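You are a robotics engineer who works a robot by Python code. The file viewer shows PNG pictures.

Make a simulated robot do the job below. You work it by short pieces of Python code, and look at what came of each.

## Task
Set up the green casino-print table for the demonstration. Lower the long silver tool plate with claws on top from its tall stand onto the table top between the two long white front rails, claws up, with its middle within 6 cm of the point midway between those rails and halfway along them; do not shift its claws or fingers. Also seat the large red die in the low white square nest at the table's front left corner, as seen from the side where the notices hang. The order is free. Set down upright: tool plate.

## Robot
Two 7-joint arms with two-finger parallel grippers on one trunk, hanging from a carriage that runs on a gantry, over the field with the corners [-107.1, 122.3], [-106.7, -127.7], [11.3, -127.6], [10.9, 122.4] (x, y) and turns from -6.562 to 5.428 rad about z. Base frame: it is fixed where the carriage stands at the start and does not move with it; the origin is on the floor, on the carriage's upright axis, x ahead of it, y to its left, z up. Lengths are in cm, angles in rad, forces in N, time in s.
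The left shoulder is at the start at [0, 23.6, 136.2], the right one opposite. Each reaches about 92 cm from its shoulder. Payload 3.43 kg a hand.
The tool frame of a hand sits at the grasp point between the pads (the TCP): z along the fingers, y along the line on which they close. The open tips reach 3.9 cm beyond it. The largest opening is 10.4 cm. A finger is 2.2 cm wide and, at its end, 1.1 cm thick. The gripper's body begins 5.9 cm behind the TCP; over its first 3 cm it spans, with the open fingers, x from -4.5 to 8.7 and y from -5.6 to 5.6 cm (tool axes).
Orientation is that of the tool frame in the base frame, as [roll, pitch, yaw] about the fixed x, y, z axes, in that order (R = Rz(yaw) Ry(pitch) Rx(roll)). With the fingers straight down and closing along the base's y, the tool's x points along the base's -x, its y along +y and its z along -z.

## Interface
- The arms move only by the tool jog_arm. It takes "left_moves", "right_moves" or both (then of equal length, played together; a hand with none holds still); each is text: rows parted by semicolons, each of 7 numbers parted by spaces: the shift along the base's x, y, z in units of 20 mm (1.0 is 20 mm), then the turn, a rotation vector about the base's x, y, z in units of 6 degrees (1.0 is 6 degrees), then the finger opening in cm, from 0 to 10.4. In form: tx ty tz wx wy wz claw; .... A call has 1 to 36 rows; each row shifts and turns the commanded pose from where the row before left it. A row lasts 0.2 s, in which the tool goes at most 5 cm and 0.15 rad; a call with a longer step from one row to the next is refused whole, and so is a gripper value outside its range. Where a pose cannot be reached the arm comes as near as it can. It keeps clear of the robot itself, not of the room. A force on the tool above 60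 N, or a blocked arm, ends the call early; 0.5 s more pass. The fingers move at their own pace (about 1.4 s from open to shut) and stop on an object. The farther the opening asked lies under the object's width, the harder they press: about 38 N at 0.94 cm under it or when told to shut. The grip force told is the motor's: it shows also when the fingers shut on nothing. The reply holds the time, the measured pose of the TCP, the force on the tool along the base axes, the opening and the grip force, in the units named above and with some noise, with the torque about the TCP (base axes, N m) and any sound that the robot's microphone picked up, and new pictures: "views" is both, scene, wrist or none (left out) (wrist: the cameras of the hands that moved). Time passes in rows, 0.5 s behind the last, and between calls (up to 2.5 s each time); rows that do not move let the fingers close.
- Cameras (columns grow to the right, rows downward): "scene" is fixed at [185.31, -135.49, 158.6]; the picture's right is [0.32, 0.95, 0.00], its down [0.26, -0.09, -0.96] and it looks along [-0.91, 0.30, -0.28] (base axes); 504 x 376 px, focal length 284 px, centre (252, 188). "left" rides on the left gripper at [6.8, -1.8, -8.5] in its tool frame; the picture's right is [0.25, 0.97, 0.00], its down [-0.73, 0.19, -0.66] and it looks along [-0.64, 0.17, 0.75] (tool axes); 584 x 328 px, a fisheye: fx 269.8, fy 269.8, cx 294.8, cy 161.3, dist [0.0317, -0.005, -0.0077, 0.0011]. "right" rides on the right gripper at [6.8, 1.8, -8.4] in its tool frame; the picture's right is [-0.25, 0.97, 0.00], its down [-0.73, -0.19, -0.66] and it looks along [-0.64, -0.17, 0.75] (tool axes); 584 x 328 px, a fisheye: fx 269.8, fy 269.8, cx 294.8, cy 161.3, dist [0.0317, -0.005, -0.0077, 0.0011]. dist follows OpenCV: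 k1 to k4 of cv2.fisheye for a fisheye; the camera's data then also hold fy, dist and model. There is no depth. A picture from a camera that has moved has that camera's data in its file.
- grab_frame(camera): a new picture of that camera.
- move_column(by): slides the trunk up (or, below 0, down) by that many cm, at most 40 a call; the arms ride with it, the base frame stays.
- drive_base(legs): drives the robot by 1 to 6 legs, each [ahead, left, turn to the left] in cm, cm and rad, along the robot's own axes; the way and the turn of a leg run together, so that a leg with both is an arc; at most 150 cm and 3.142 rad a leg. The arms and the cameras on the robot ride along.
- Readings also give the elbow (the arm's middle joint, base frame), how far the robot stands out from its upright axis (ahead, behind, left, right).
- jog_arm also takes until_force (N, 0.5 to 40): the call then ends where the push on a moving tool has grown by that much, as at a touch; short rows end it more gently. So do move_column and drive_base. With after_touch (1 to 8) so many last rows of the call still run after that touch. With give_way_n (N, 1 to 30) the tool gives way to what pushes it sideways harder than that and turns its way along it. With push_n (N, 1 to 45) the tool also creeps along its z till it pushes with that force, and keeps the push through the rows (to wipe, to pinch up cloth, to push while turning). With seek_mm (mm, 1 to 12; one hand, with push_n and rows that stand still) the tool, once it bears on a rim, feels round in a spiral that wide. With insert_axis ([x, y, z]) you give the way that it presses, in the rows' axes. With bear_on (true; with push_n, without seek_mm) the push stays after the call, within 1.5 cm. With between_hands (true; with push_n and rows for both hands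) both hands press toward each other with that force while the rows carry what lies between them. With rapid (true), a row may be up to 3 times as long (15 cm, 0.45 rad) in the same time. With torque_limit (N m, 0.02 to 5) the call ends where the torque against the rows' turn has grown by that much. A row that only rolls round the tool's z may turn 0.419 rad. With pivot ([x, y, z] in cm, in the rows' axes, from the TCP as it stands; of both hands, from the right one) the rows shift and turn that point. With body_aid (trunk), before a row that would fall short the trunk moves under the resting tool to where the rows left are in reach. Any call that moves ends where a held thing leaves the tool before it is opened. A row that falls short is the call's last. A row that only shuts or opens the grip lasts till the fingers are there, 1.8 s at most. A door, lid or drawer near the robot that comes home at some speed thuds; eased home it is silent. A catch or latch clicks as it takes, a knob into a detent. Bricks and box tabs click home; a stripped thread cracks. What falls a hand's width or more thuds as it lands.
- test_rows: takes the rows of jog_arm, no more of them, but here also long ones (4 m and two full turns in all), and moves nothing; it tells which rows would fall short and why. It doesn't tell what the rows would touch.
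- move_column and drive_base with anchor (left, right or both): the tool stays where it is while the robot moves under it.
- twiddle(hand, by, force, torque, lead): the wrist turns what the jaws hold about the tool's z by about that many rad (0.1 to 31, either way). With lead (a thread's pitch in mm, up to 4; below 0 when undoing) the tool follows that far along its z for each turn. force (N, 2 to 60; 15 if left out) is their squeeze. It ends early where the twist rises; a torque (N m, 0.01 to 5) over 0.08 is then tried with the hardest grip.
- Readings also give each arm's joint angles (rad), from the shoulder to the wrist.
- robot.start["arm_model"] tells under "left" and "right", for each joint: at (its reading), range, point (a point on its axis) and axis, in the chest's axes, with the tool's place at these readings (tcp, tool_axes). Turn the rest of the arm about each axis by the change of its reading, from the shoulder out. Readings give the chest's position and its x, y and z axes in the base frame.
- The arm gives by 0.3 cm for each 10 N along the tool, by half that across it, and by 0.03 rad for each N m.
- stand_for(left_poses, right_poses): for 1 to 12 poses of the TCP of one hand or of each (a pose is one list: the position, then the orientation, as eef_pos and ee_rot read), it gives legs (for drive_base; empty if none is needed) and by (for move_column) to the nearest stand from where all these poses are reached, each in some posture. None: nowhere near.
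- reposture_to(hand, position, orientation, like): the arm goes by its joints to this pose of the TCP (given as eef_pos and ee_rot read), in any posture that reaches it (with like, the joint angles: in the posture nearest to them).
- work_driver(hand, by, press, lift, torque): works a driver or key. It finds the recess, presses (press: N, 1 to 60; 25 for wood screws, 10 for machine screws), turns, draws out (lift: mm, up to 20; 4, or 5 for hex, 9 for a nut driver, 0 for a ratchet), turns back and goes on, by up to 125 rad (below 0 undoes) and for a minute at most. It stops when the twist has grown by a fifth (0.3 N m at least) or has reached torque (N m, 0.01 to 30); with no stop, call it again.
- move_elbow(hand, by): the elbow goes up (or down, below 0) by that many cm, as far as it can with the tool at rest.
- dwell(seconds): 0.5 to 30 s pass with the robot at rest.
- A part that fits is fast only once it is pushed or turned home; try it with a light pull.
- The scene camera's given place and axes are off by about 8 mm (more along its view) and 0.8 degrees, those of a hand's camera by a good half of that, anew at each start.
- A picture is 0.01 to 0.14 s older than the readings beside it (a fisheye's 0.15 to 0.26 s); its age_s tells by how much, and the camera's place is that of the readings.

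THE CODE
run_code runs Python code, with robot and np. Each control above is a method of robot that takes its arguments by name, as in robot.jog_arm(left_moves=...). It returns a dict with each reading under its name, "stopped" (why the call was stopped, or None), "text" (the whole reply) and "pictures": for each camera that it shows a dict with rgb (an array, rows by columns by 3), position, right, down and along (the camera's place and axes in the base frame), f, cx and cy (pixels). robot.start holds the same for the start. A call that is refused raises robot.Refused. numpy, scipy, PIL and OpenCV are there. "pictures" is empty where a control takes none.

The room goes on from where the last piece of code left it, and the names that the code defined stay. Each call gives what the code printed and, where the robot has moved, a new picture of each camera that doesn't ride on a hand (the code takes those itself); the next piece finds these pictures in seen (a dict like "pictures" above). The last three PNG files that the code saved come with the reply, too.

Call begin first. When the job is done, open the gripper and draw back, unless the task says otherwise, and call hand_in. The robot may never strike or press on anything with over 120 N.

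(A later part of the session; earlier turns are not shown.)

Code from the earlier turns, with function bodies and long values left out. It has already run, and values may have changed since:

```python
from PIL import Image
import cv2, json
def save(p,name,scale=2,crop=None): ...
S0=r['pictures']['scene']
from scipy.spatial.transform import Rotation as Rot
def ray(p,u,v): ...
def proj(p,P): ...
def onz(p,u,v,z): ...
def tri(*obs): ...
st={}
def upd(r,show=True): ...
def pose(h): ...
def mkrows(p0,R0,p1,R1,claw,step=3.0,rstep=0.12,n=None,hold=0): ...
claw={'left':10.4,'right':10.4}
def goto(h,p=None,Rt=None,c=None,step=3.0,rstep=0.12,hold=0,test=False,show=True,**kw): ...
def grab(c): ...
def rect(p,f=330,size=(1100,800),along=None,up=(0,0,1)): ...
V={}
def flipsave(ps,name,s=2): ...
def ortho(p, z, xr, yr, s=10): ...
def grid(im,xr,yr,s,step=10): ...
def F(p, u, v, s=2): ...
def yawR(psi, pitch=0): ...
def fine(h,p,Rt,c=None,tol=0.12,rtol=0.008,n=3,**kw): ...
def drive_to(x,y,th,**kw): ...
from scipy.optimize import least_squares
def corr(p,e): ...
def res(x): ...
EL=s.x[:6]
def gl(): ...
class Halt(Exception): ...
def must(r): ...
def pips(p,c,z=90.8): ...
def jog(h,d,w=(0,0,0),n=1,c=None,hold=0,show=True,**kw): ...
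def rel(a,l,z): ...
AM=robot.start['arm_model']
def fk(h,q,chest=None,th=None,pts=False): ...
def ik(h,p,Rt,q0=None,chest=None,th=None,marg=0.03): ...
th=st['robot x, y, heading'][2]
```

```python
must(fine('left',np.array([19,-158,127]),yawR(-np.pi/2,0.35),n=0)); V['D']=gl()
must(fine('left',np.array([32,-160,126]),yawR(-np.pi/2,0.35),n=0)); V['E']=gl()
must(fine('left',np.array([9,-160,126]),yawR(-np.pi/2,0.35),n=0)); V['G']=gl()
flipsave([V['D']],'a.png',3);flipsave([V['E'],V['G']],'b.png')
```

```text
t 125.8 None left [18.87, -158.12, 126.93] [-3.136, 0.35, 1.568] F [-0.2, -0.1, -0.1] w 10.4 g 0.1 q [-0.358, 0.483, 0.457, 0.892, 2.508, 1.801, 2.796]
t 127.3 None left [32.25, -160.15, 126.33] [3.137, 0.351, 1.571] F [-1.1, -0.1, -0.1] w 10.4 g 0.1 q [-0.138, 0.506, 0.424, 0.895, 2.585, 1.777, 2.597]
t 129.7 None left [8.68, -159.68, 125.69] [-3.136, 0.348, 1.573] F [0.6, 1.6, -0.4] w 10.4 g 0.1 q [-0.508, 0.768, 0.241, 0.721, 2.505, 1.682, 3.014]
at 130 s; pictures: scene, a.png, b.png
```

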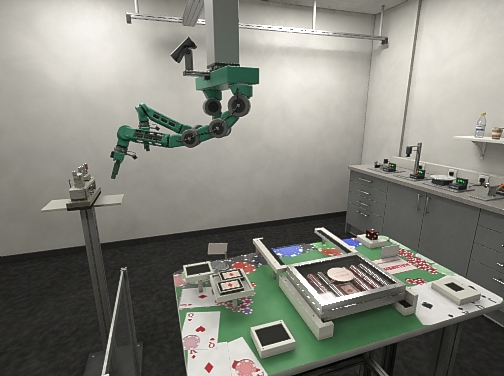

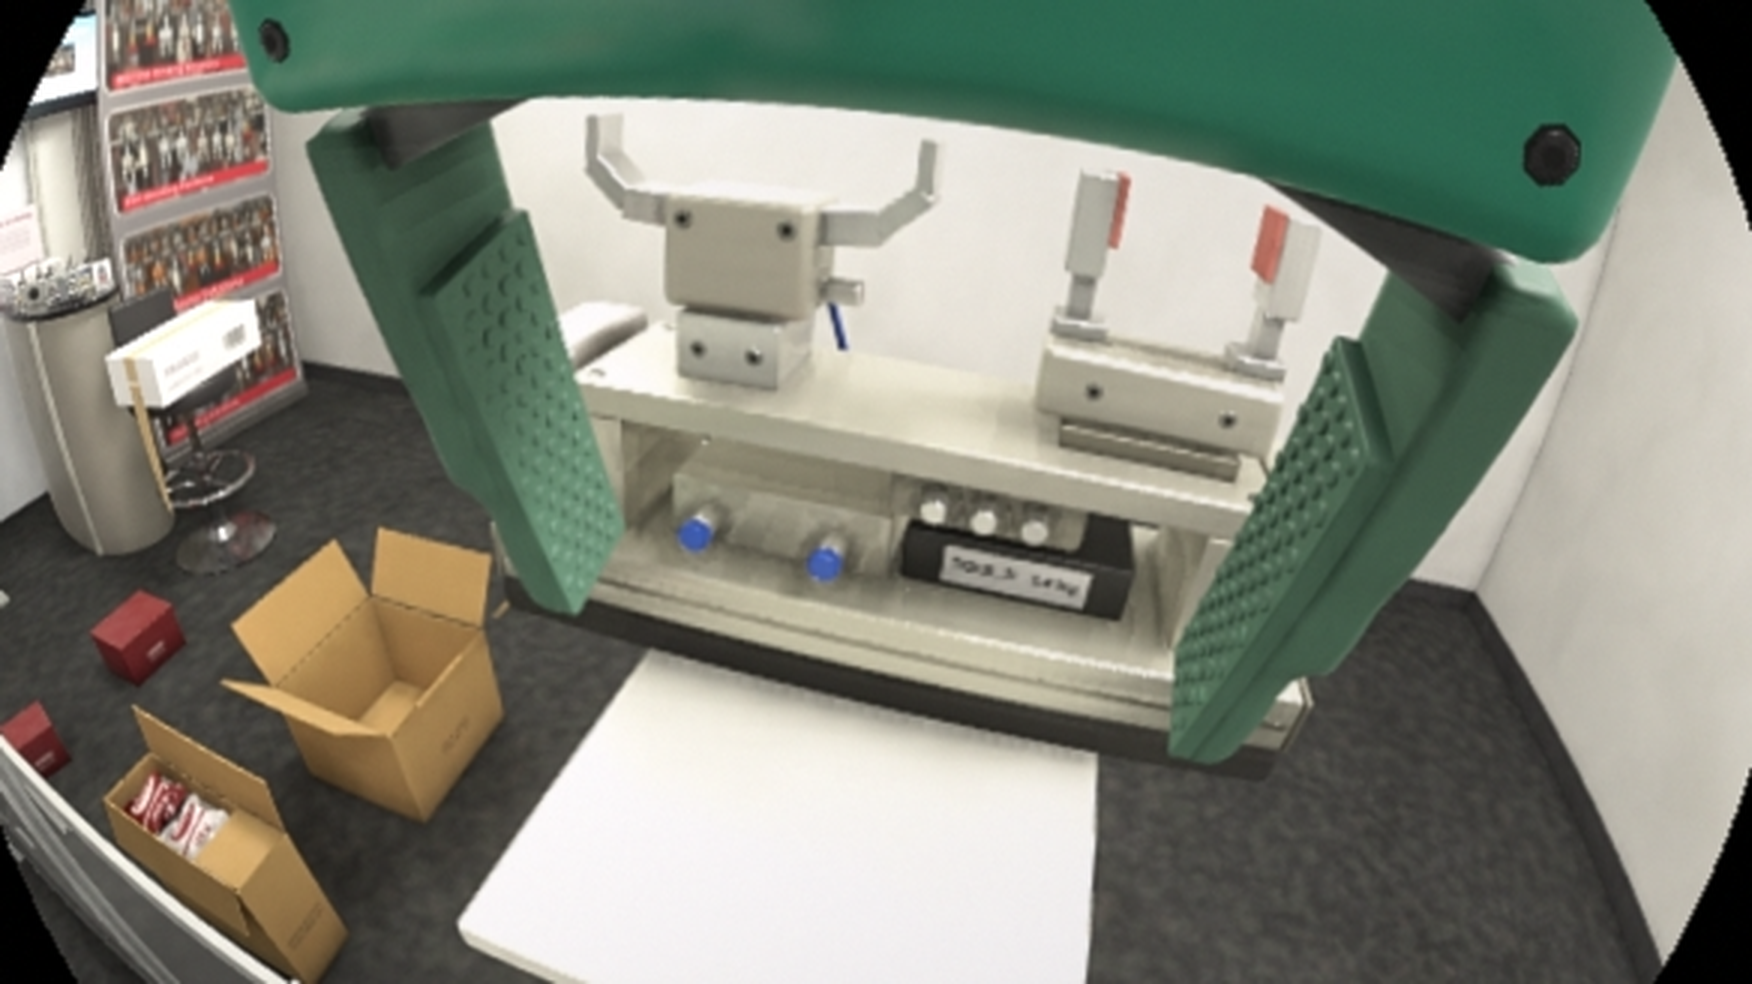

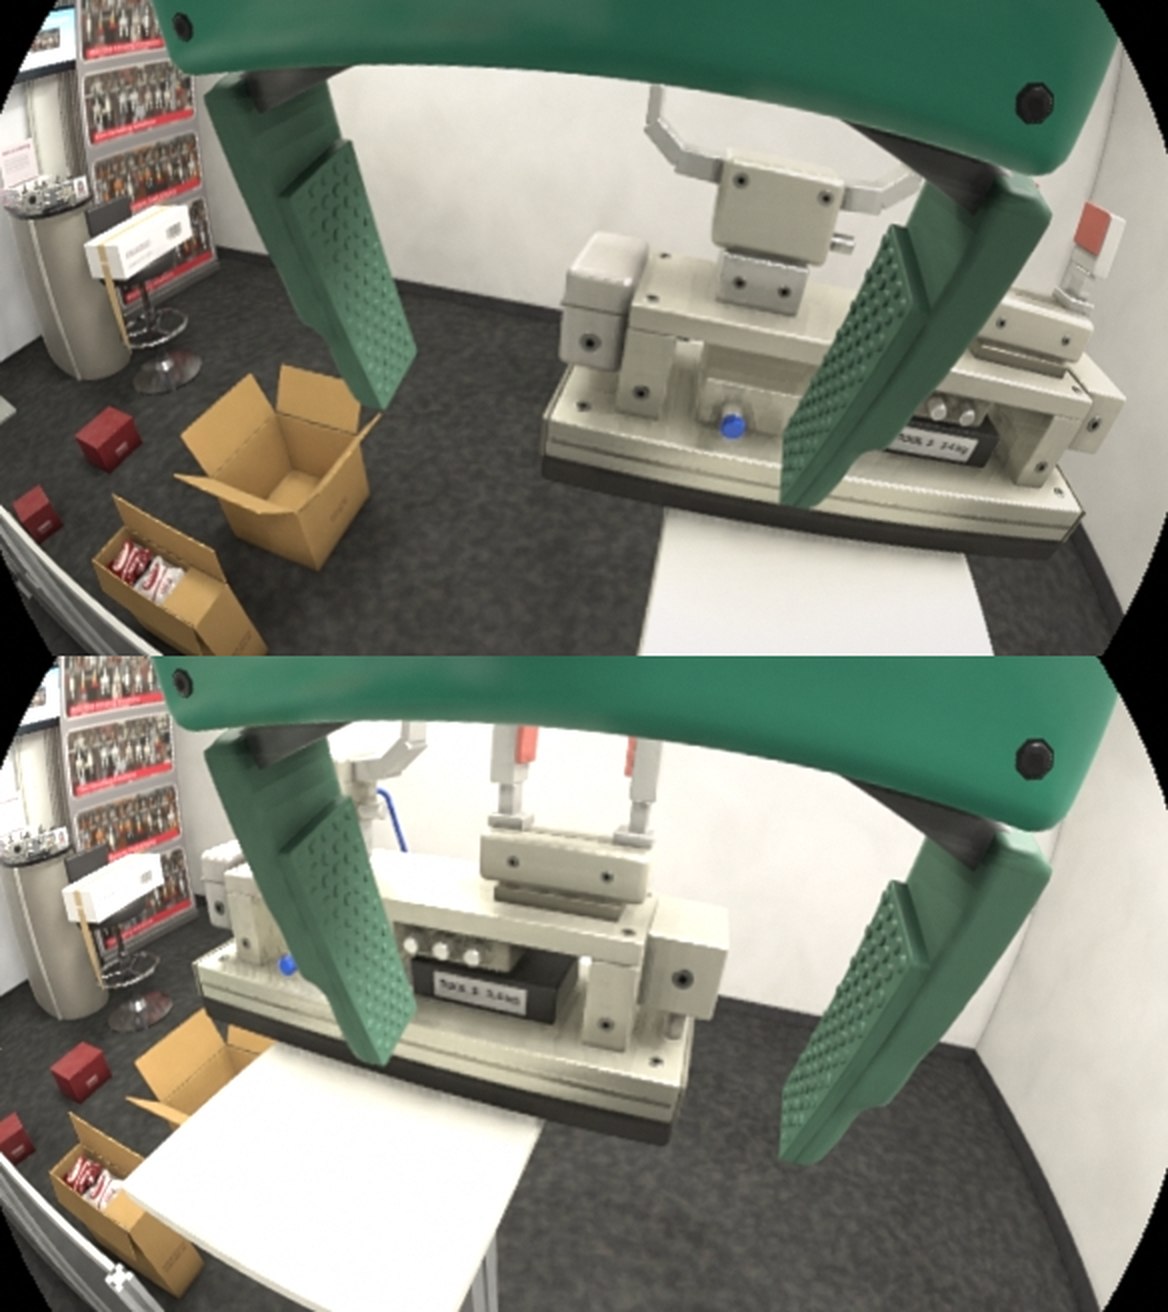

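```python
def elev(p,y,xr,zr,s):
    xs=np.arange(xr[1],xr[0],-1/s); zs=np.arange(zr[1],zr[0],-1/s)
    X,Z=np.meshgrid(xs,zs)
    m=proj(p,np.stack([X,np.full_like(X,y),Z],-1).reshape(-1,3)).reshape(X.shape+(2,)).astype(np.float32)
    return cv2.remap(p['rgb'],m[...,0],m[...,1],cv2.INTER_CUBIC)
must(fine('left',np.array([16,-161.5,120.5]),yawR(-np.pi/2,0.55),n=0)); V['H']=gl()
ims=[elev(gl(),-171.5,(10,20),(115,121),100).astype(float) for i in range(6)]
Image.fromarray(np.mean(ims,0).astype(np.uint8)).save('b.png')
flipsave([V['H']],'a.png',3)
```

```text
t 130.7 None left [13.46, -160.86, 122.67] [3.137, 0.471, 1.563] F [0.2, 0.3, 0.3] w 10.4 g 0.1 q [-0.445, 0.651, 0.166, 0.92, 2.546, 1.534, 3.009]
at 131 s; pictures: scene, b.png, a.png
```

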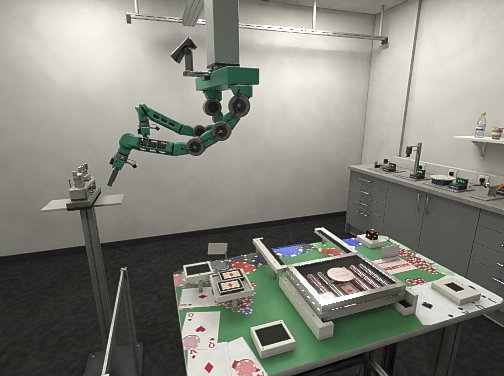

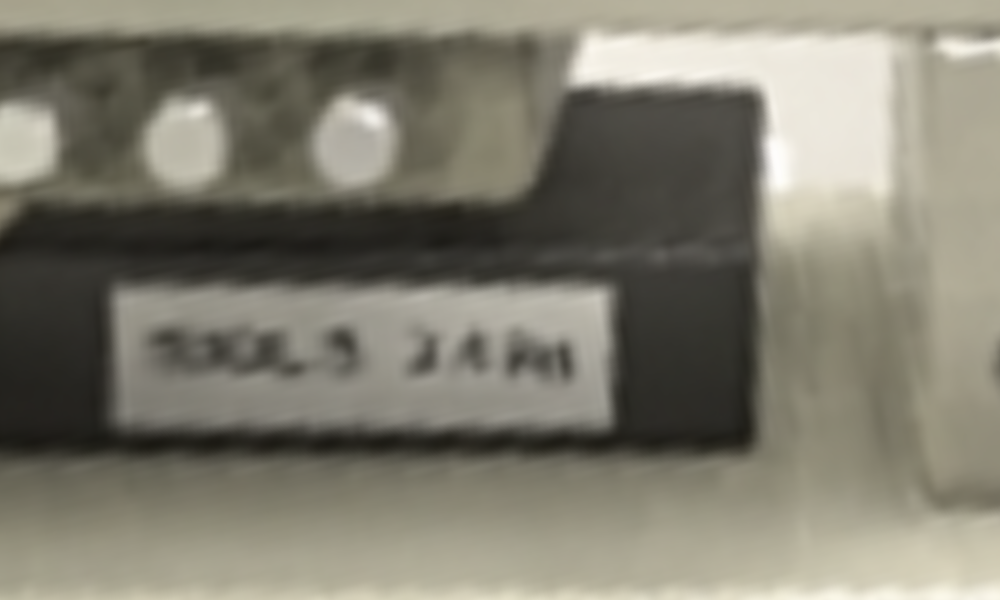

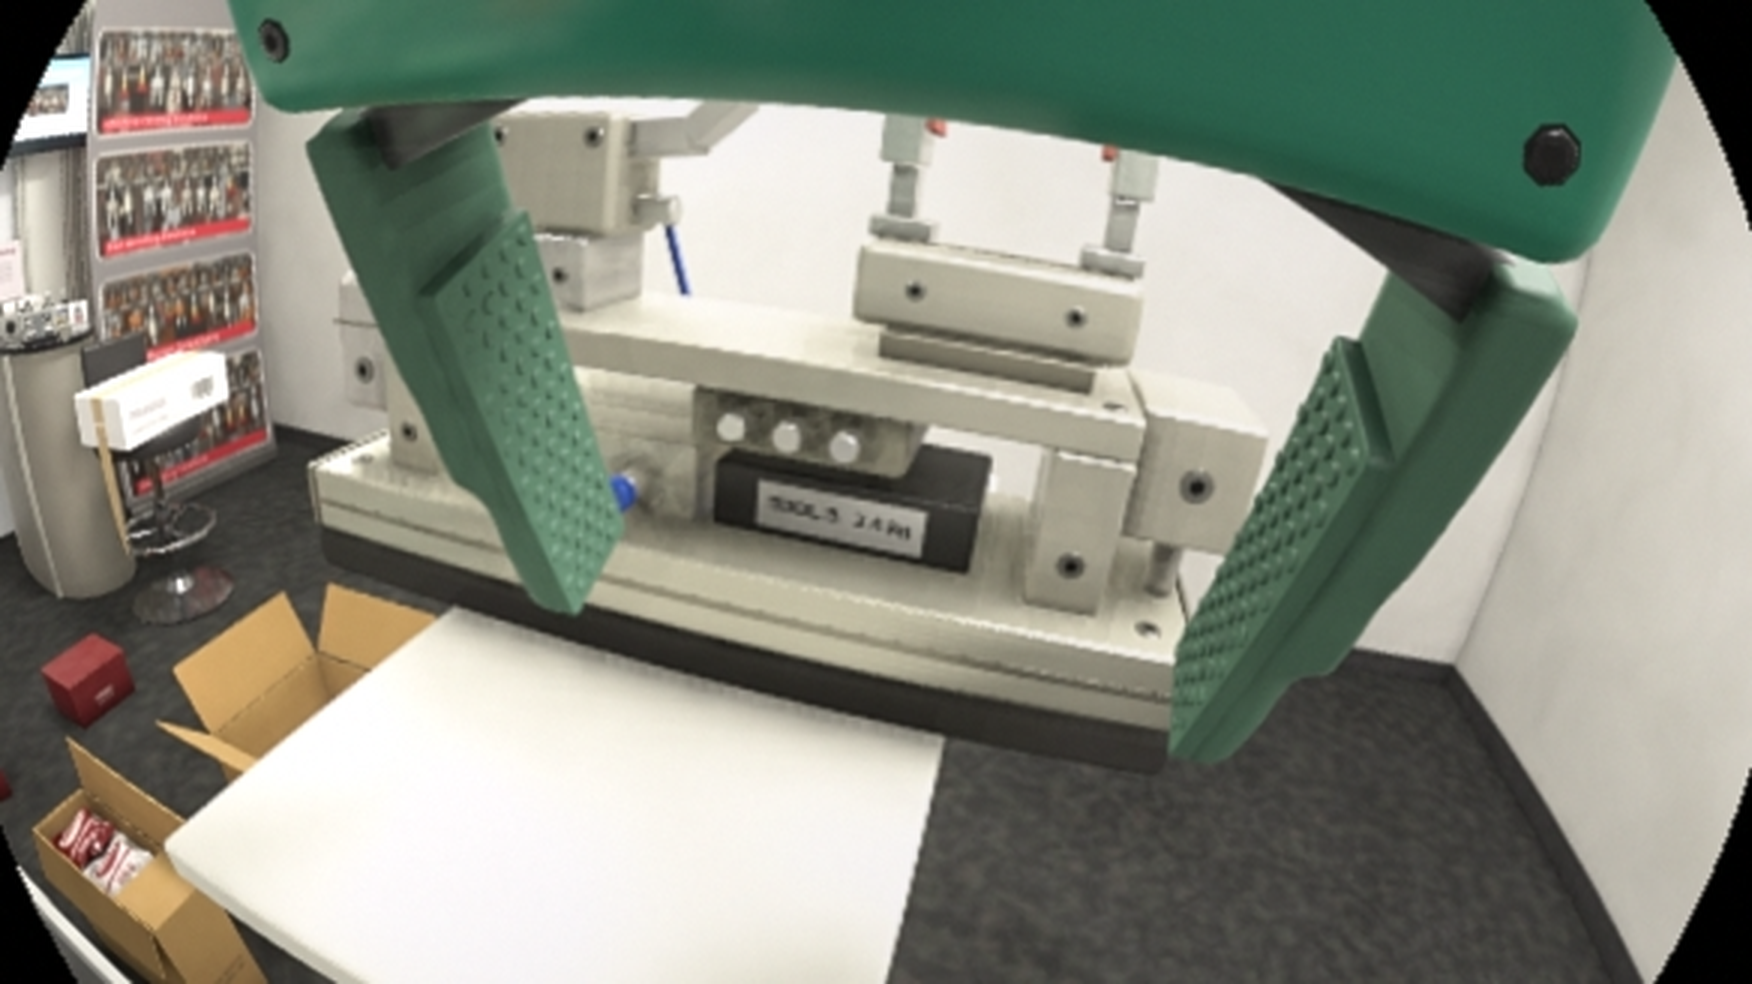

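```python
def mv(h,p,Rt,c=None,n=0,**kw):
    p=np.array(p,float)
    p0,R0=pose(h)
    rows=mkrows(p0,R0,p,Rt,claw[h] if c is None else c,kw.get('step',3.0),kw.get('rstep',0.12))
    t=robot.test_rows(**{h+'_moves':';'.join(rows[:36])})['text']
    if 'every row is in reach' not in t: raise Halt(t)
    return must(fine(h,p,Rt,c,n=n,**kw))
mv('left',[20,-153,130],yawR(-np.pi/2,0.3))
mv('left',[30,-152,136.5],yawR(-np.pi/2,0.15))
must(drive_to(10,-110,-1.45))
mv('left',[21,-171,138],yawR(-np.pi/2,0.0)); V['I']=gl()
flipsave([V['I']],'a.png',3)
```

```text
t 132.2 None left [20.13, -152.92, 130.19] [-3.137, 0.301, 1.571] F [0.0, -0.9, 0.4] w 10.4 g 0.0 q [-0.356, 0.499, 0.171, 1.395, 2.295, 2.211, 2.562]
t 133.5 None left [29.92, -152.22, 136.41] [3.135, 0.155, 1.567] F [-0.3, 0.2, -0.3] w 10.4 g 0.1 q [-0.18, 0.541, 0.346, 1.269, 2.009, 2.667, 2.061]
t 135.0 stopped: None
  left [30.99, -166.44, 136.35] [3.136, 0.154, 1.571] F [0.5, 0.2, 1.2] T [0.0, -0.05, 0.0] w 10.4 g 0.1
  right [-14.27, -157.1, 137.11] [-3.141, 0.0, 1.705] F [0.5, -0.2, -0.4] T [-0.01, -0.03, -0.03] w 10.42 g 0.0
  base [10.46, -109.33, -1.438] trunk [-62.5, 1.5]
  extra {'stops so far': '1, the hardest at 66 N'}
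t 136.4 None left [20.95, -171.03, 137.7] [-3.139, -0.003, 1.573] F [-0.6, -0.3, 0.6] w 10.4 g 0.0 q [-0.325, 0.976, 0.129, 0.86, 2.091, 2.585, 2.283]
at 136 s; pictures: scene, a.png
```

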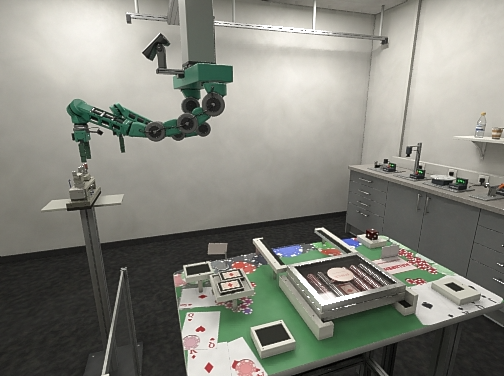

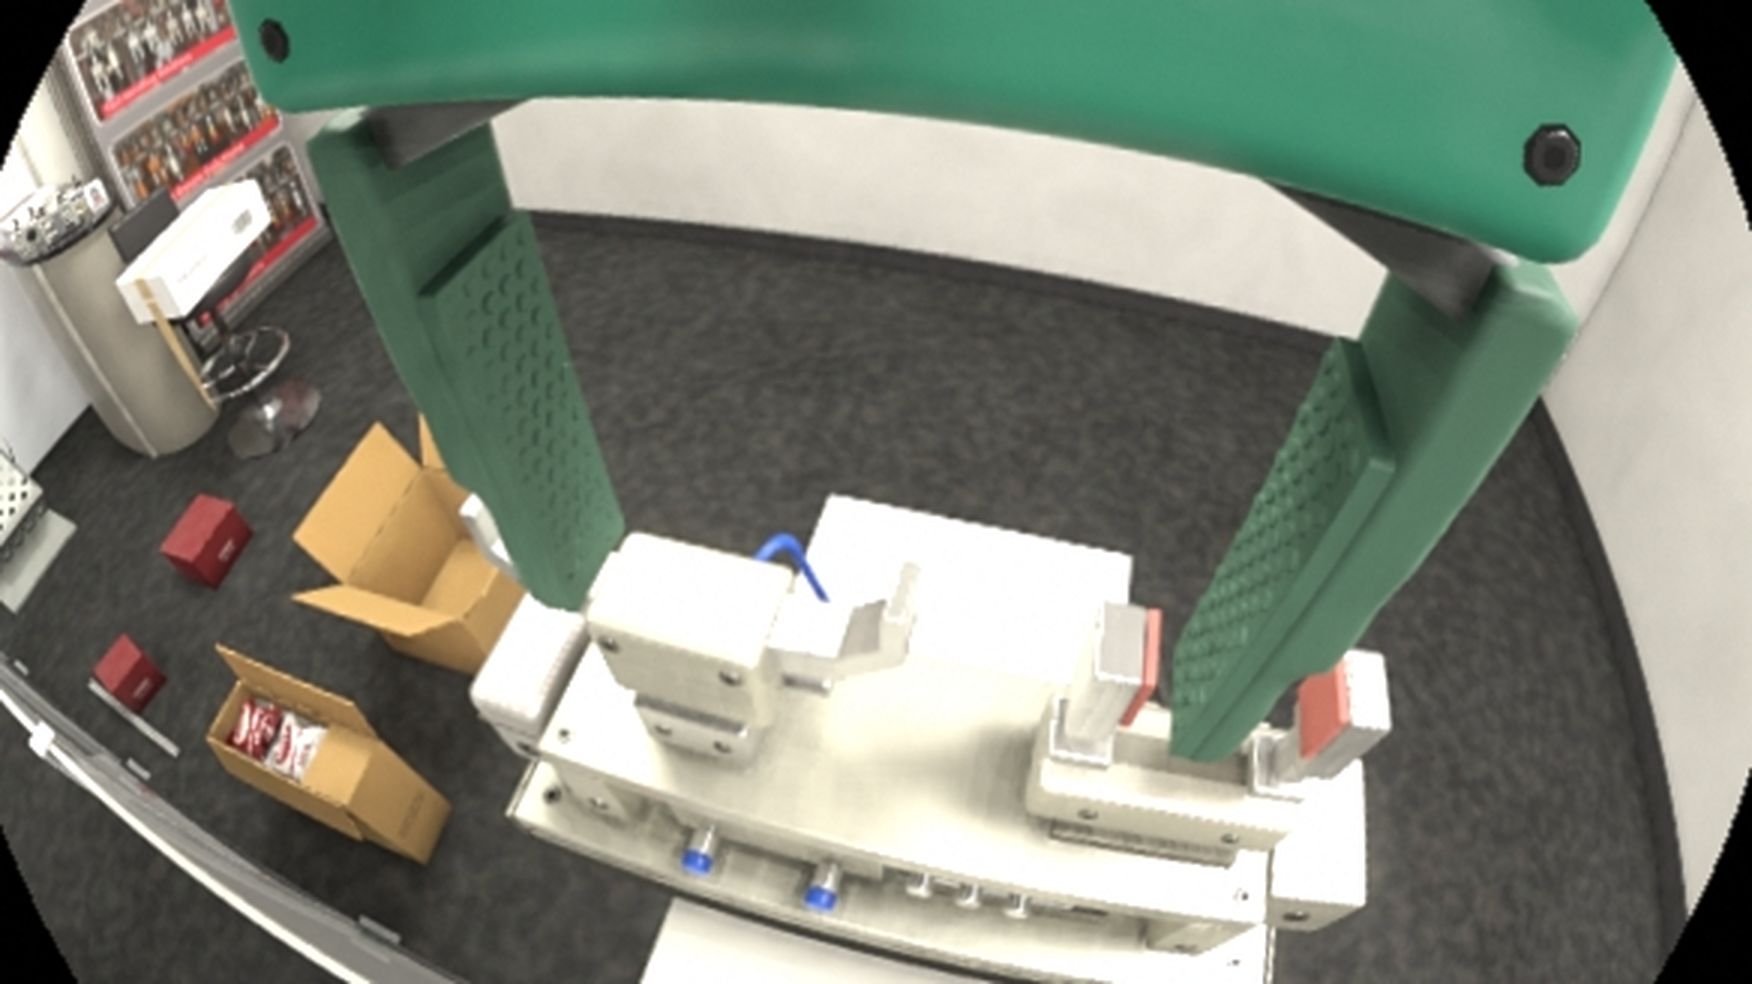

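```python
mv('left',[30,-166,138],yawR(-np.pi/2-0.3,0.0))
mv('left',[42,-172,136.5],yawR(-np.pi+0.3,0.0)); V['J']=gl()
mv('left',[46,-172.5,128],yawR(-np.pi,0.3)); V['K']=gl()
flipsave([V['J'],V['K']],'a.png',2.5)
```

```text
t 137.8 None left [30.24, -165.98, 138.06] [3.139, 0.006, 1.268] F [0.4, -0.7, -0.9] w 10.4 g 0.0 q [-0.19, 0.496, 0.672, 0.874, 1.929, 2.772, 1.682]
t 140.2 None left [41.99, -171.93, 137.08] [-3.139, -0.004, 0.304] F [-0.2, -0.8, 1.0] w 10.4 g 0.0 q [-0.007, 0.862, 0.435, 0.557, 2.257, 2.36, 0.864]
t 141.7 None left [45.74, -172.6, 127.75] [3.134, 0.301, -0.006] F [0.9, -0.3, -0.2] w 10.4 g 0.0 q [0.141, 1.121, 0.049, 0.393, 2.766, 2.007, 0.634]
at 142 s; pictures: scene, a.png
```

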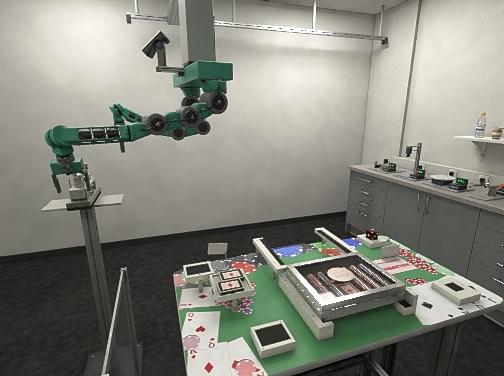

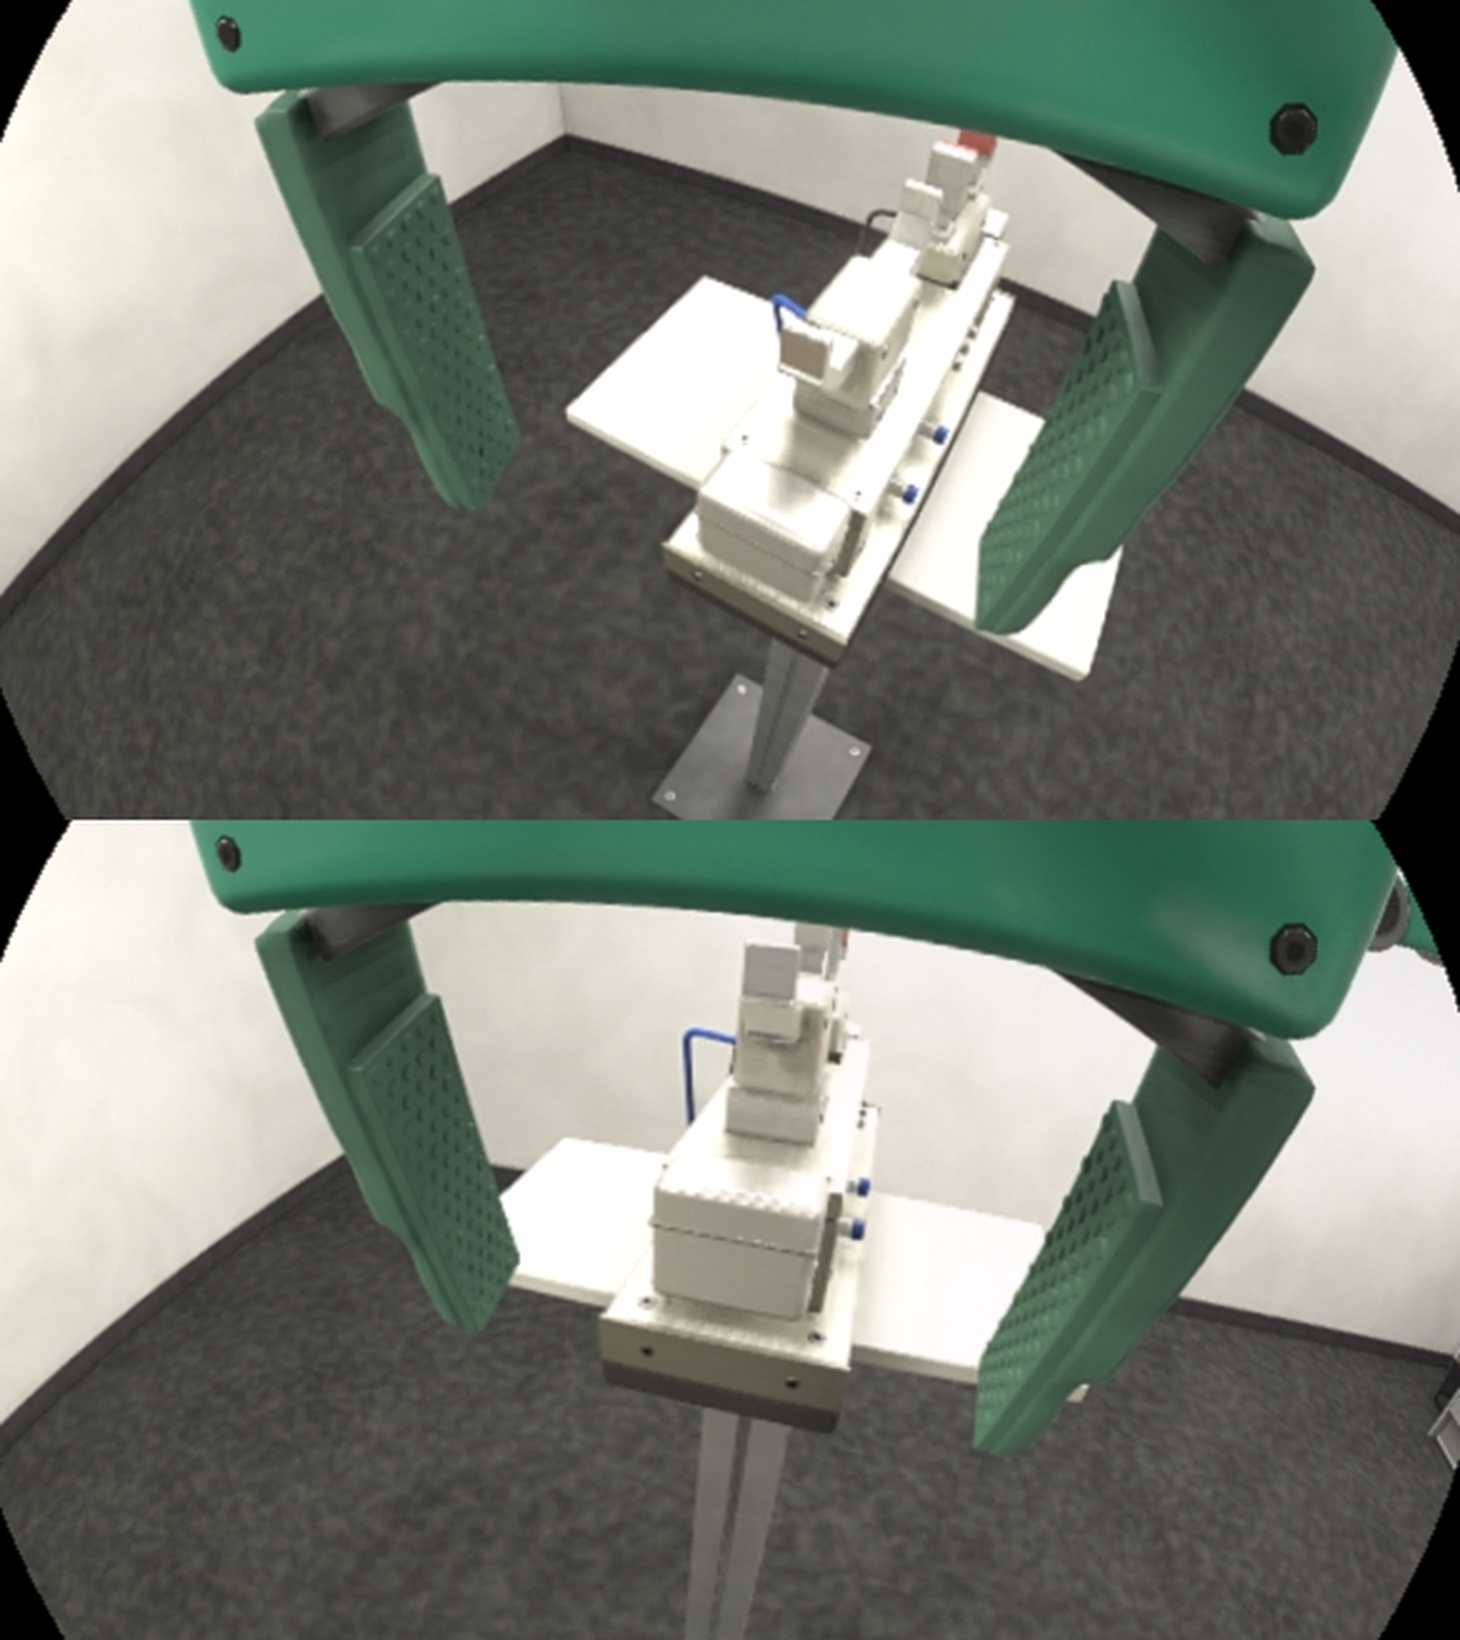

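```python
SC=dict(B=2,C=2,D=3,E=2,G=2,H=3,I=3,J=2.5,K=2.5)
def T(*o): return tri(*[F(V[k],u,v,SC[k]) for k,u,v in o])
pts=dict(
deckFL=T(('E',652,298),('B',630,302),('D',598,372),('I',565,735),('J',858,495)),
deckBL=T(('E',664,255),('B',641,263),('J',744,440)),
deckFR=T(('E',1076,389),('G',628,932-656),('C',720,990-656),('H',1114,406),('I',1243,895)),
baseFL=T(('E',583,406),('I',552,794),('J',831,603),('K',815,1337-820),('H',365,457)),
baseFR=T(('G',657,1061-656),('H',1147,629),('I',1235,962),('E',1058,491)),
lblk=T(('E',590,343),('B',590,329),('H',364,370),('G',219,907-656)),
rblk=T(('G',682,978-656),('H',1196,487),('I',1296,914),('E',1094,424)),
end1=T(('J',698,575),('K',647,1351-820)),end2=T(('J',803,633),('K',793,1383-820)),
cornerBL=T(('J',664,543),('K',603,1317-820)),cornerFL=T(('J',848,641),('K',850,1368-820),('E',543,416),('I',508,815)),
rblkTopFrontR=T(('G',728,935-656),('H',1267,436),('I',1364,905),('C',782,1002-656)),
rblkTopBackR=T(('G',724,905-656),('H',1229,387),('C',779,957-656)),
)
for k,v in pts.items():print(k,v)
def gride(im,xr,zr,s,step=2):
    im=im.copy()
    for z in np.arange(np.ceil(zr[0]/step)*step,zr[1],step):
        v=int(round((zr[1]-z)*s)); cv2.line(im,(0,v),(im.shape[1],v),(255,0,255),1); cv2.putText(im,'%g'%z,(2,v-2),0,0.45,(255,0,255),1)
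    for x in np.arange(np.ceil(xr[0]/step)*step,xr[1],step):
        u=int(round((xr[1]-x)*s)); cv2.line(im,(u,0),(u,im.shape[0]),(255,0,255),1); cv2.putText(im,'%g'%x,(u+2,12),0,0.45,(255,0,255),1)
    return im
A=np.hstack([gride(elev(V['E'],-171.3,(22,40),(110,134),36),(22,40),(110,134),36),gride(elev(V['G'],-171.3,(0,18),(110,134),36),(0,18),(110,134),36)])
Image.fromarray(A).save('a.png')
def elevx(p,x,yr,zr,s):
    ys=np.arange(yr[1],yr[0],-1/s); zs=np.arange(zr[1],zr[0],-1/s)
    Y,Z=np.meshgrid(ys,zs)
    m=proj(p,np.stack([np.full_like(Y,x),Y,Z],-1).reshape(-1,3)).reshape(Y.shape+(2,)).astype(np.float32)
    return cv2.remap(p['rgb'],m[...,0],m[...,1],cv2.INTER_CUBIC)
Image.fromarray(gride(elevx(V['K'],35.7,(-184,-164),(110,134),36),(-184,-164),(110,134),36)).save('b.png')
```

```text
deckFL (array([  31.51, -171.71,  122.08]), array([0.05, 0.19, 0.14, 0.21, 0.17]))
deckBL (array([  31.55, -177.51,  121.93]), array([0.08, 0.09, 0.05]))
deckFR (array([   9.26, -171.63,  122.15]), array([0.03, 0.13, 0.32, 0.19, 0.08]))
baseFL (array([  33.96, -170.9 ,  116.25]), array([0.1 , 0.14, 0.14, 0.13, 0.19]))
baseFR (array([   7.01, -170.72,  116.33]), array([0.1 , 0.15, 0.05, 0.07]))
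lblk (array([  33.89, -171.12,  119.53]), array([0.07, 0.06, 0.13, 0.1 ]))
rblk (array([   6.61, -171.6 ,  120.4 ]), array([0.04, 0.14, 0.07, 0.1 ]))
end1 (array([  35.4 , -177.64,  114.83]), array([0.02, 0.02]))
end2 (array([  35.4 , -171.55,  114.87]), array([0.04, 0.04]))
cornerBL (array([  35.32, -179.63,  116.07]), array([0.08, 0.08]))
cornerFL (array([  35.35, -169.39,  116.26]), array([0.09, 0.07, 0.08, 0.12]))
rblkTopFrontR (array([   5.04, -171.67,  122.43]), array([0.31, 0.33, 0.09, 0.12]))
rblkTopBackR (array([   4.92, -177.57,  122.11]), array([0.14, 0.07, 0.21]))
at 142 s; pictures: a.png, b.png
```

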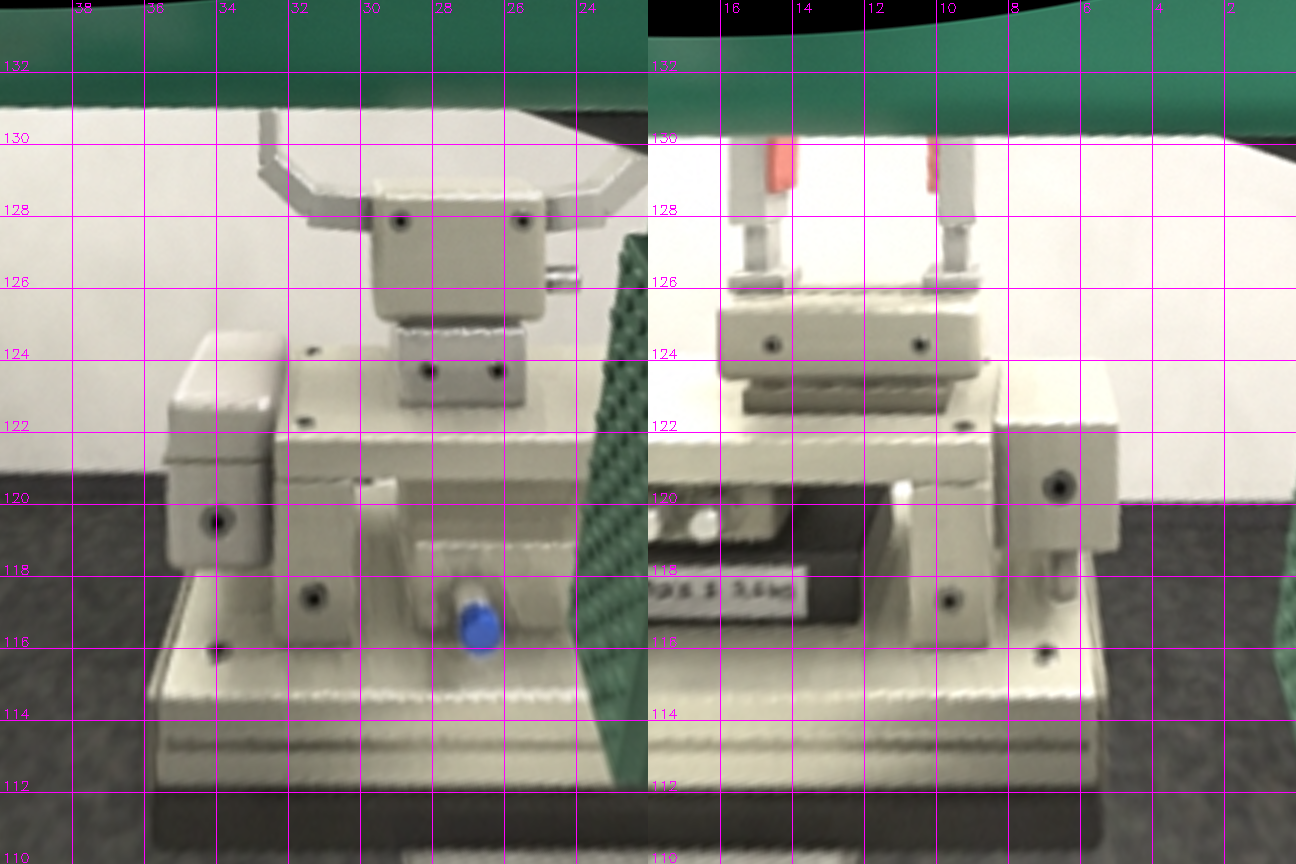

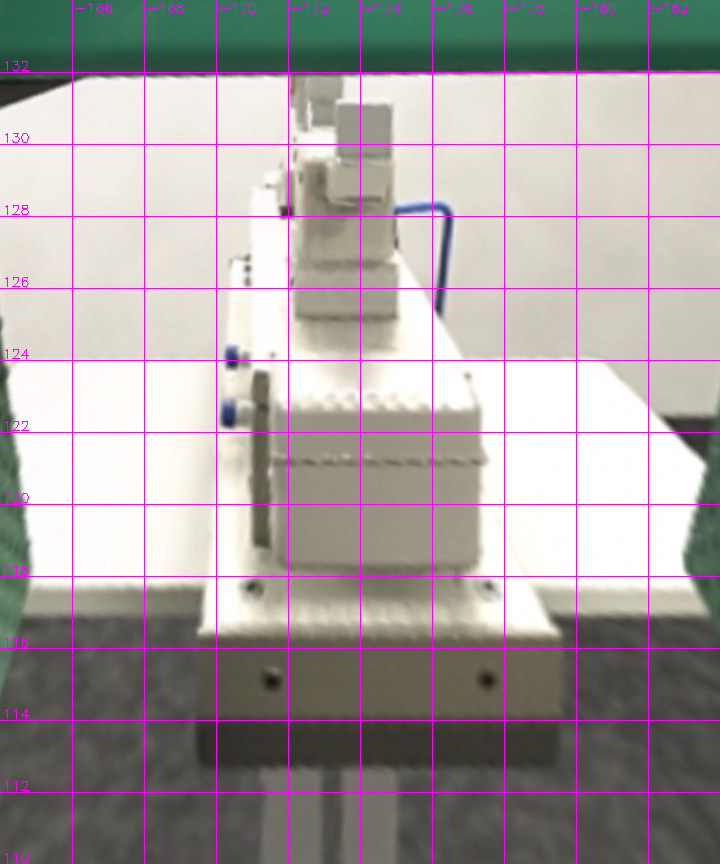

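```python
Vc={k:(corr(V[k],EL) if k in 'abcdefghij' else V[k]) for k in V}
print('wobbler',tri(F(Vc['A'],574,598),(S0,683/3,729/3)),tri(F(Vc['A'],658,551),(S0,625/3,729/3)),tri(F(Vc['A'],574,598),F(Vc['d'],1043,540)))
print('case top FL',tri(F(Vc['c'],645,915-656),F(Vc['d'],522,250)),'FR',tri(F(Vc['d'],848,300),F(Vc['A'],303,492)))
print('rail dots',tri(F(Vc['c'],545,1207-656),F(Vc['d'],384,506),F(Vc['i'],820,788-656)),tri(F(Vc['c'],1009,1275-656),F(Vc['d'],877,613)),tri(F(Vc['c'],980,1056-656),F(Vc['A'],338,537)))
xr,yr=(52,94),(-98,-46)
Image.fromarray(np.hstack([grid(ortho(Vc[k],94.2,xr,yr,16),xr,yr,16,4) for k in 'cd'])).save('a.png')
Image.fromarray(np.hstack([grid(ortho(Vc[k],86.1,xr,yr,16),xr,yr,16,4) for k in 'd'])).save('b.png')
al=np.radians(30)
PL,RL=np.array([34.6,-174.55,122.3]),yawR(np.pi,al)
PR,RR=np.array([6.2,-174.55,122.0]),yawR(0,al)
for cz in (148,152,156):
  ch=np.array([10.8,-114,cz])
  for h,p,Rt in(('left',PL,RL),('right',PR,RR)):
    for q0 in ([0.1,1,0.1,0.5,2.6,2.2,0.6],[0.1,1,0.1,0.5,1.5,-2.2,-0.6]):
        q,e1,e2=ik(h,p,Rt,q0,ch,-np.pi/2); print(cz,h,q,round(e1,2),round(e2,3),fk(h,q,ch,-np.pi/2,True)[3])
```

```text
wobbler (array([  65.45, -108.4 ,   96.37]), array([0.53, 0.53])) (array([  64.88, -117.08,   97.51]), array([0.16, 0.16])) (array([  65.91, -108.8 ,   96.13]), array([0.55, 0.55]))
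case top FL (array([ 90.9 , -53.53,  95.1 ]), array([0.22, 0.22])) FR (array([ 88.3, -89.2,  97. ]), array([1.38, 1.38]))
rail dots (array([ 59.13, -52.12,  94.32]), array([0.03, 0.23, 0.26])) (array([ 59.71, -92.24,  93.25]), array([0.1, 0.1])) (array([ 82.08, -91.37,  94.16]), array([0.06, 0.06]))
148 left [0.18 0.61 0.46 0.89 2.61 2.64 0.52] 0.0 0.0 [  38.87 -138.8   130.24]
148 left [ 0.18  0.58  0.54  0.82  1.64 -2.61 -0.46] 0.0 0.0 [  38.84 -138.65  130.77]
148 right [-0.14  0.64  0.32  1.02  2.8   2.37  1.01] 0.0 0.0 [  -9.4  -138.88  128.89]
148 right [-0.14  0.61  0.39  0.97  1.42 -2.35 -0.37] 0.0 0.0 [  -9.41 -138.75  129.29]
152 left [0.18 0.61 0.36 0.93 2.7  2.52 0.59] 0.0 0.0 [  38.77 -138.22  132.53]
152 left [ 0.18  0.59  0.39  0.91  1.54 -2.51 -0.57] 0.0 0.0 [  38.76 -138.17  132.7 ]
152 right [-0.14  0.84 -0.21  1.31  2.83  2.31  1.03] 0.04 0.002 [  -9.45 -138.43  130.42]
152 right [-0.14  0.6   0.31  0.99  1.34 -2.25 -0.48] 0.0 0.0 [  -9.5  -138.06  131.82]
156 left [0.18 0.6  0.28 0.93 2.78 2.39 0.64] 0.0 0.0 [  38.67 -137.7   135.37]
156 left [ 0.18  0.61  0.28  0.93  1.44 -2.39 -0.7 ] 0.0 0.0 [  38.67 -137.7   135.34]
156 right [-0.14  0.82 -0.23  1.29  2.83  2.24  1.04] 0.75 0.041 [  -9.35 -137.64  133.58]
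156 right [-0.14  0.6   0.25  0.98  1.26 -2.14 -0.59] 0.0 0.0 [  -9.58 -137.5   134.75]
at 142 s; pictures: a.png, b.png
```

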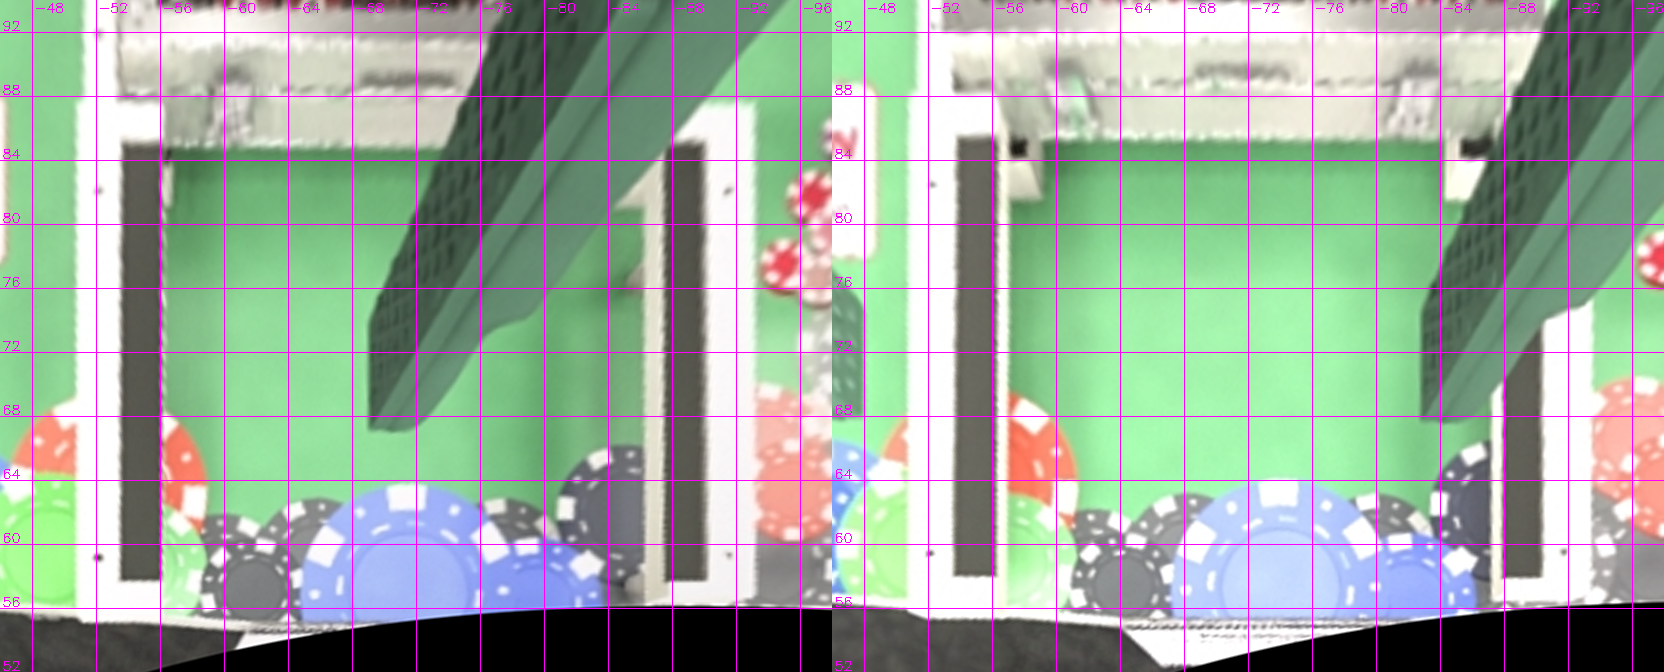

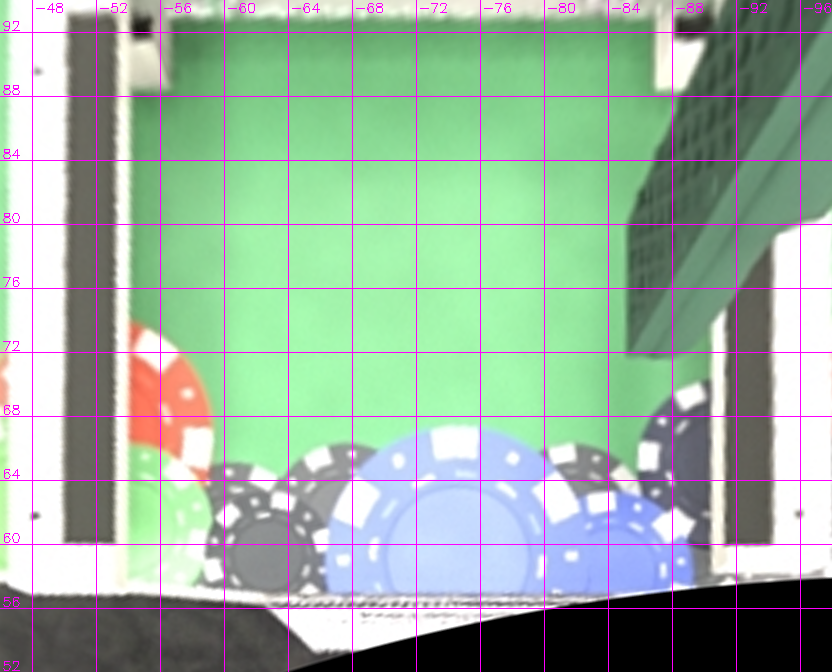

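```python
mv('left',[56,-163,133],yawR(-np.pi+0.13,0.3))
must(drive_to(10.9,-113.8,-np.pi/2))
print(st['chest position'])
aL,aR=np.radians(28),np.radians(24)
RL,RR=yawR(np.pi,aL),yawR(0,aR)
PL=np.array([35.45,-174.55,123.0]);PR=np.array([5.7,-174.55,122.7])
zL=RL.apply([0,0,1]);zR=RR.apply([0,0,1])
for cz in (148,151):
  ch=np.array([10.9,-113.8,cz])
  for d in (0,9):
    print(cz,d,ik('left',PL-d*zL,RL,[0.1,0.6,0.4,0.9,2.6,2.5,0.6],ch,-np.pi/2),ik('right',PR-d*zR,RR,[-0.1,0.6,0.4,0.9,2.6,2.5,1.0],ch,-np.pi/2))
print(st['right_joint angles'])
```

```text
t 143.3 None left [56.02, -163.1, 132.78] [3.139, 0.302, 0.132] F [-0.2, 1.0, -0.6] w 10.4 g 0.0 q [0.342, 0.621, 0.504, 0.756, 2.4, 2.583, 0.284]
t 144.9 stopped: None
  left [49.59, -172.53, 132.83] [-3.141, 0.301, 0.003] F [-0.3, 0.5, 0.5] T [-0.01, 0.02, 0.01] w 10.4 g 0.0
  right [-19.39, -157.47, 137.22] [3.141, 0.001, 1.575] F [0.1, 0.1, -1.2] T [0.0, -0.02, 0.0] w 10.42 g 0.1
  base [11.19, -113.22, -1.562] trunk [-63.6, 0.4]
  extra {'stops so far': '1, the hardest at 66 N'}
[10.98, -113.66, 162.21]
148 0 (array([0.18, 0.62, 0.49, 0.86, 2.56, 2.67, 0.49]), np.float64(0.00019740498082387612), np.float64(5.4687753747257004e-06)) (array([-0.16,  0.64,  0.42,  0.93,  2.65,  2.42,  0.96]), np.float64(4.60726795469162e-05), np.float64(1.2258388422813008e-06))
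148 9 (array([0.25, 0.69, 0.8 , 0.5 , 2.41, 2.83, 0.3 ]), np.float64(0.0007700733004719615), np.float64(2.1475179288669736e-05)) (array([-0.1 ,  0.67,  0.62,  0.8 ,  2.45,  2.7 ,  0.74]), np.float64(0.000375812118475774), np.float64(1.2023261255450767e-05))
151 0 (array([0.18, 0.61, 0.42, 0.89, 2.63, 2.57, 0.55]), np.float64(5.6581811560512965e-05), np.float64(1.5733006406279426e-06)) (array([-0.16,  0.62,  0.38,  0.94,  2.71,  2.34,  1.  ]), np.float64(0.00011185178707427766), np.float64(3.2347862539375684e-06))
151 9 (array([0.25, 0.67, 0.68, 0.63, 2.44, 2.8 , 0.32]), np.float64(0.000592541574901344), np.float64(1.720471154457342e-05)) (array([-0.1 ,  0.65,  0.55,  0.87,  2.51,  2.63,  0.79]), np.float64(0.00023516965373215253), np.float64(7.363633703725555e-06))
[0.157, -0.447, 1.59, 0.915, 1.862, 2.845, 1.705]
at 145 s; pictures: scene
```

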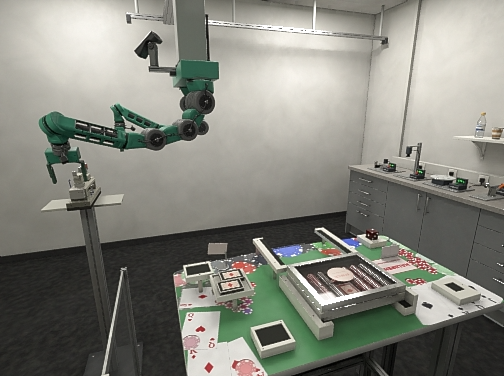

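```python
must(upd(robot.move_column(by=-11.5)))
mv('right',[-12,-172,126],yawR(0,0.2))
mv('right',PR-9*zR+[-3,0,0],RR,n=1)
mv('left',PL-9*zL+[3,0,-1],RL,n=1)
V['L1']=gl(); V['R1']=grab('right')
print(st['chest position'])
flipsave([V['L1'],V['R1']],'a.png',2.5)
```

```text
t 146.8 stopped: None
  left [49.29, -172.44, 121.56] [-3.141, 0.301, 0.003] F [-0.6, 1.5, -0.2] T [-0.02, -0.01, -0.03] w 10.4 g 0.0
  right [-19.33, -157.63, 125.71] [3.141, -0.001, 1.575] F [-0.5, 0.2, 0.8] T [0.04, 0.03, 0.01] w 10.42 g 0.2
  base [11.19, -113.22, -1.562] trunk [-52.1, 11.9]
  extra {'stops so far': '1, the hardest at 66 N'}
t 150.3 None right [-12.0, -171.8, 125.97] [3.141, 0.198, 3.14] F [0.6, 0.0, 0.2] w 10.42 g 0.0 q [0.068, 0.311, 1.168, 0.428, 2.398, 2.463, 0.625]
t 152.5 None right [-0.98, -174.46, 130.83] [-3.14, 0.418, -3.142] F [-0.2, 0.1, 0.6] w 10.42 g 0.0 q [-0.044, 0.524, 0.96, 0.473, 2.646, 2.44, 0.838]
t 154.6 None left [42.87, -174.47, 129.9] [-3.14, 0.491, -0.003] F [0.0, 0.1, -0.5] w 10.4 g 0.0 q [0.288, 0.742, 0.531, 0.679, 2.433, 2.803, 0.258]
[11.03, -113.73, 151.4]
at 155 s; pictures: scene, a.png
```

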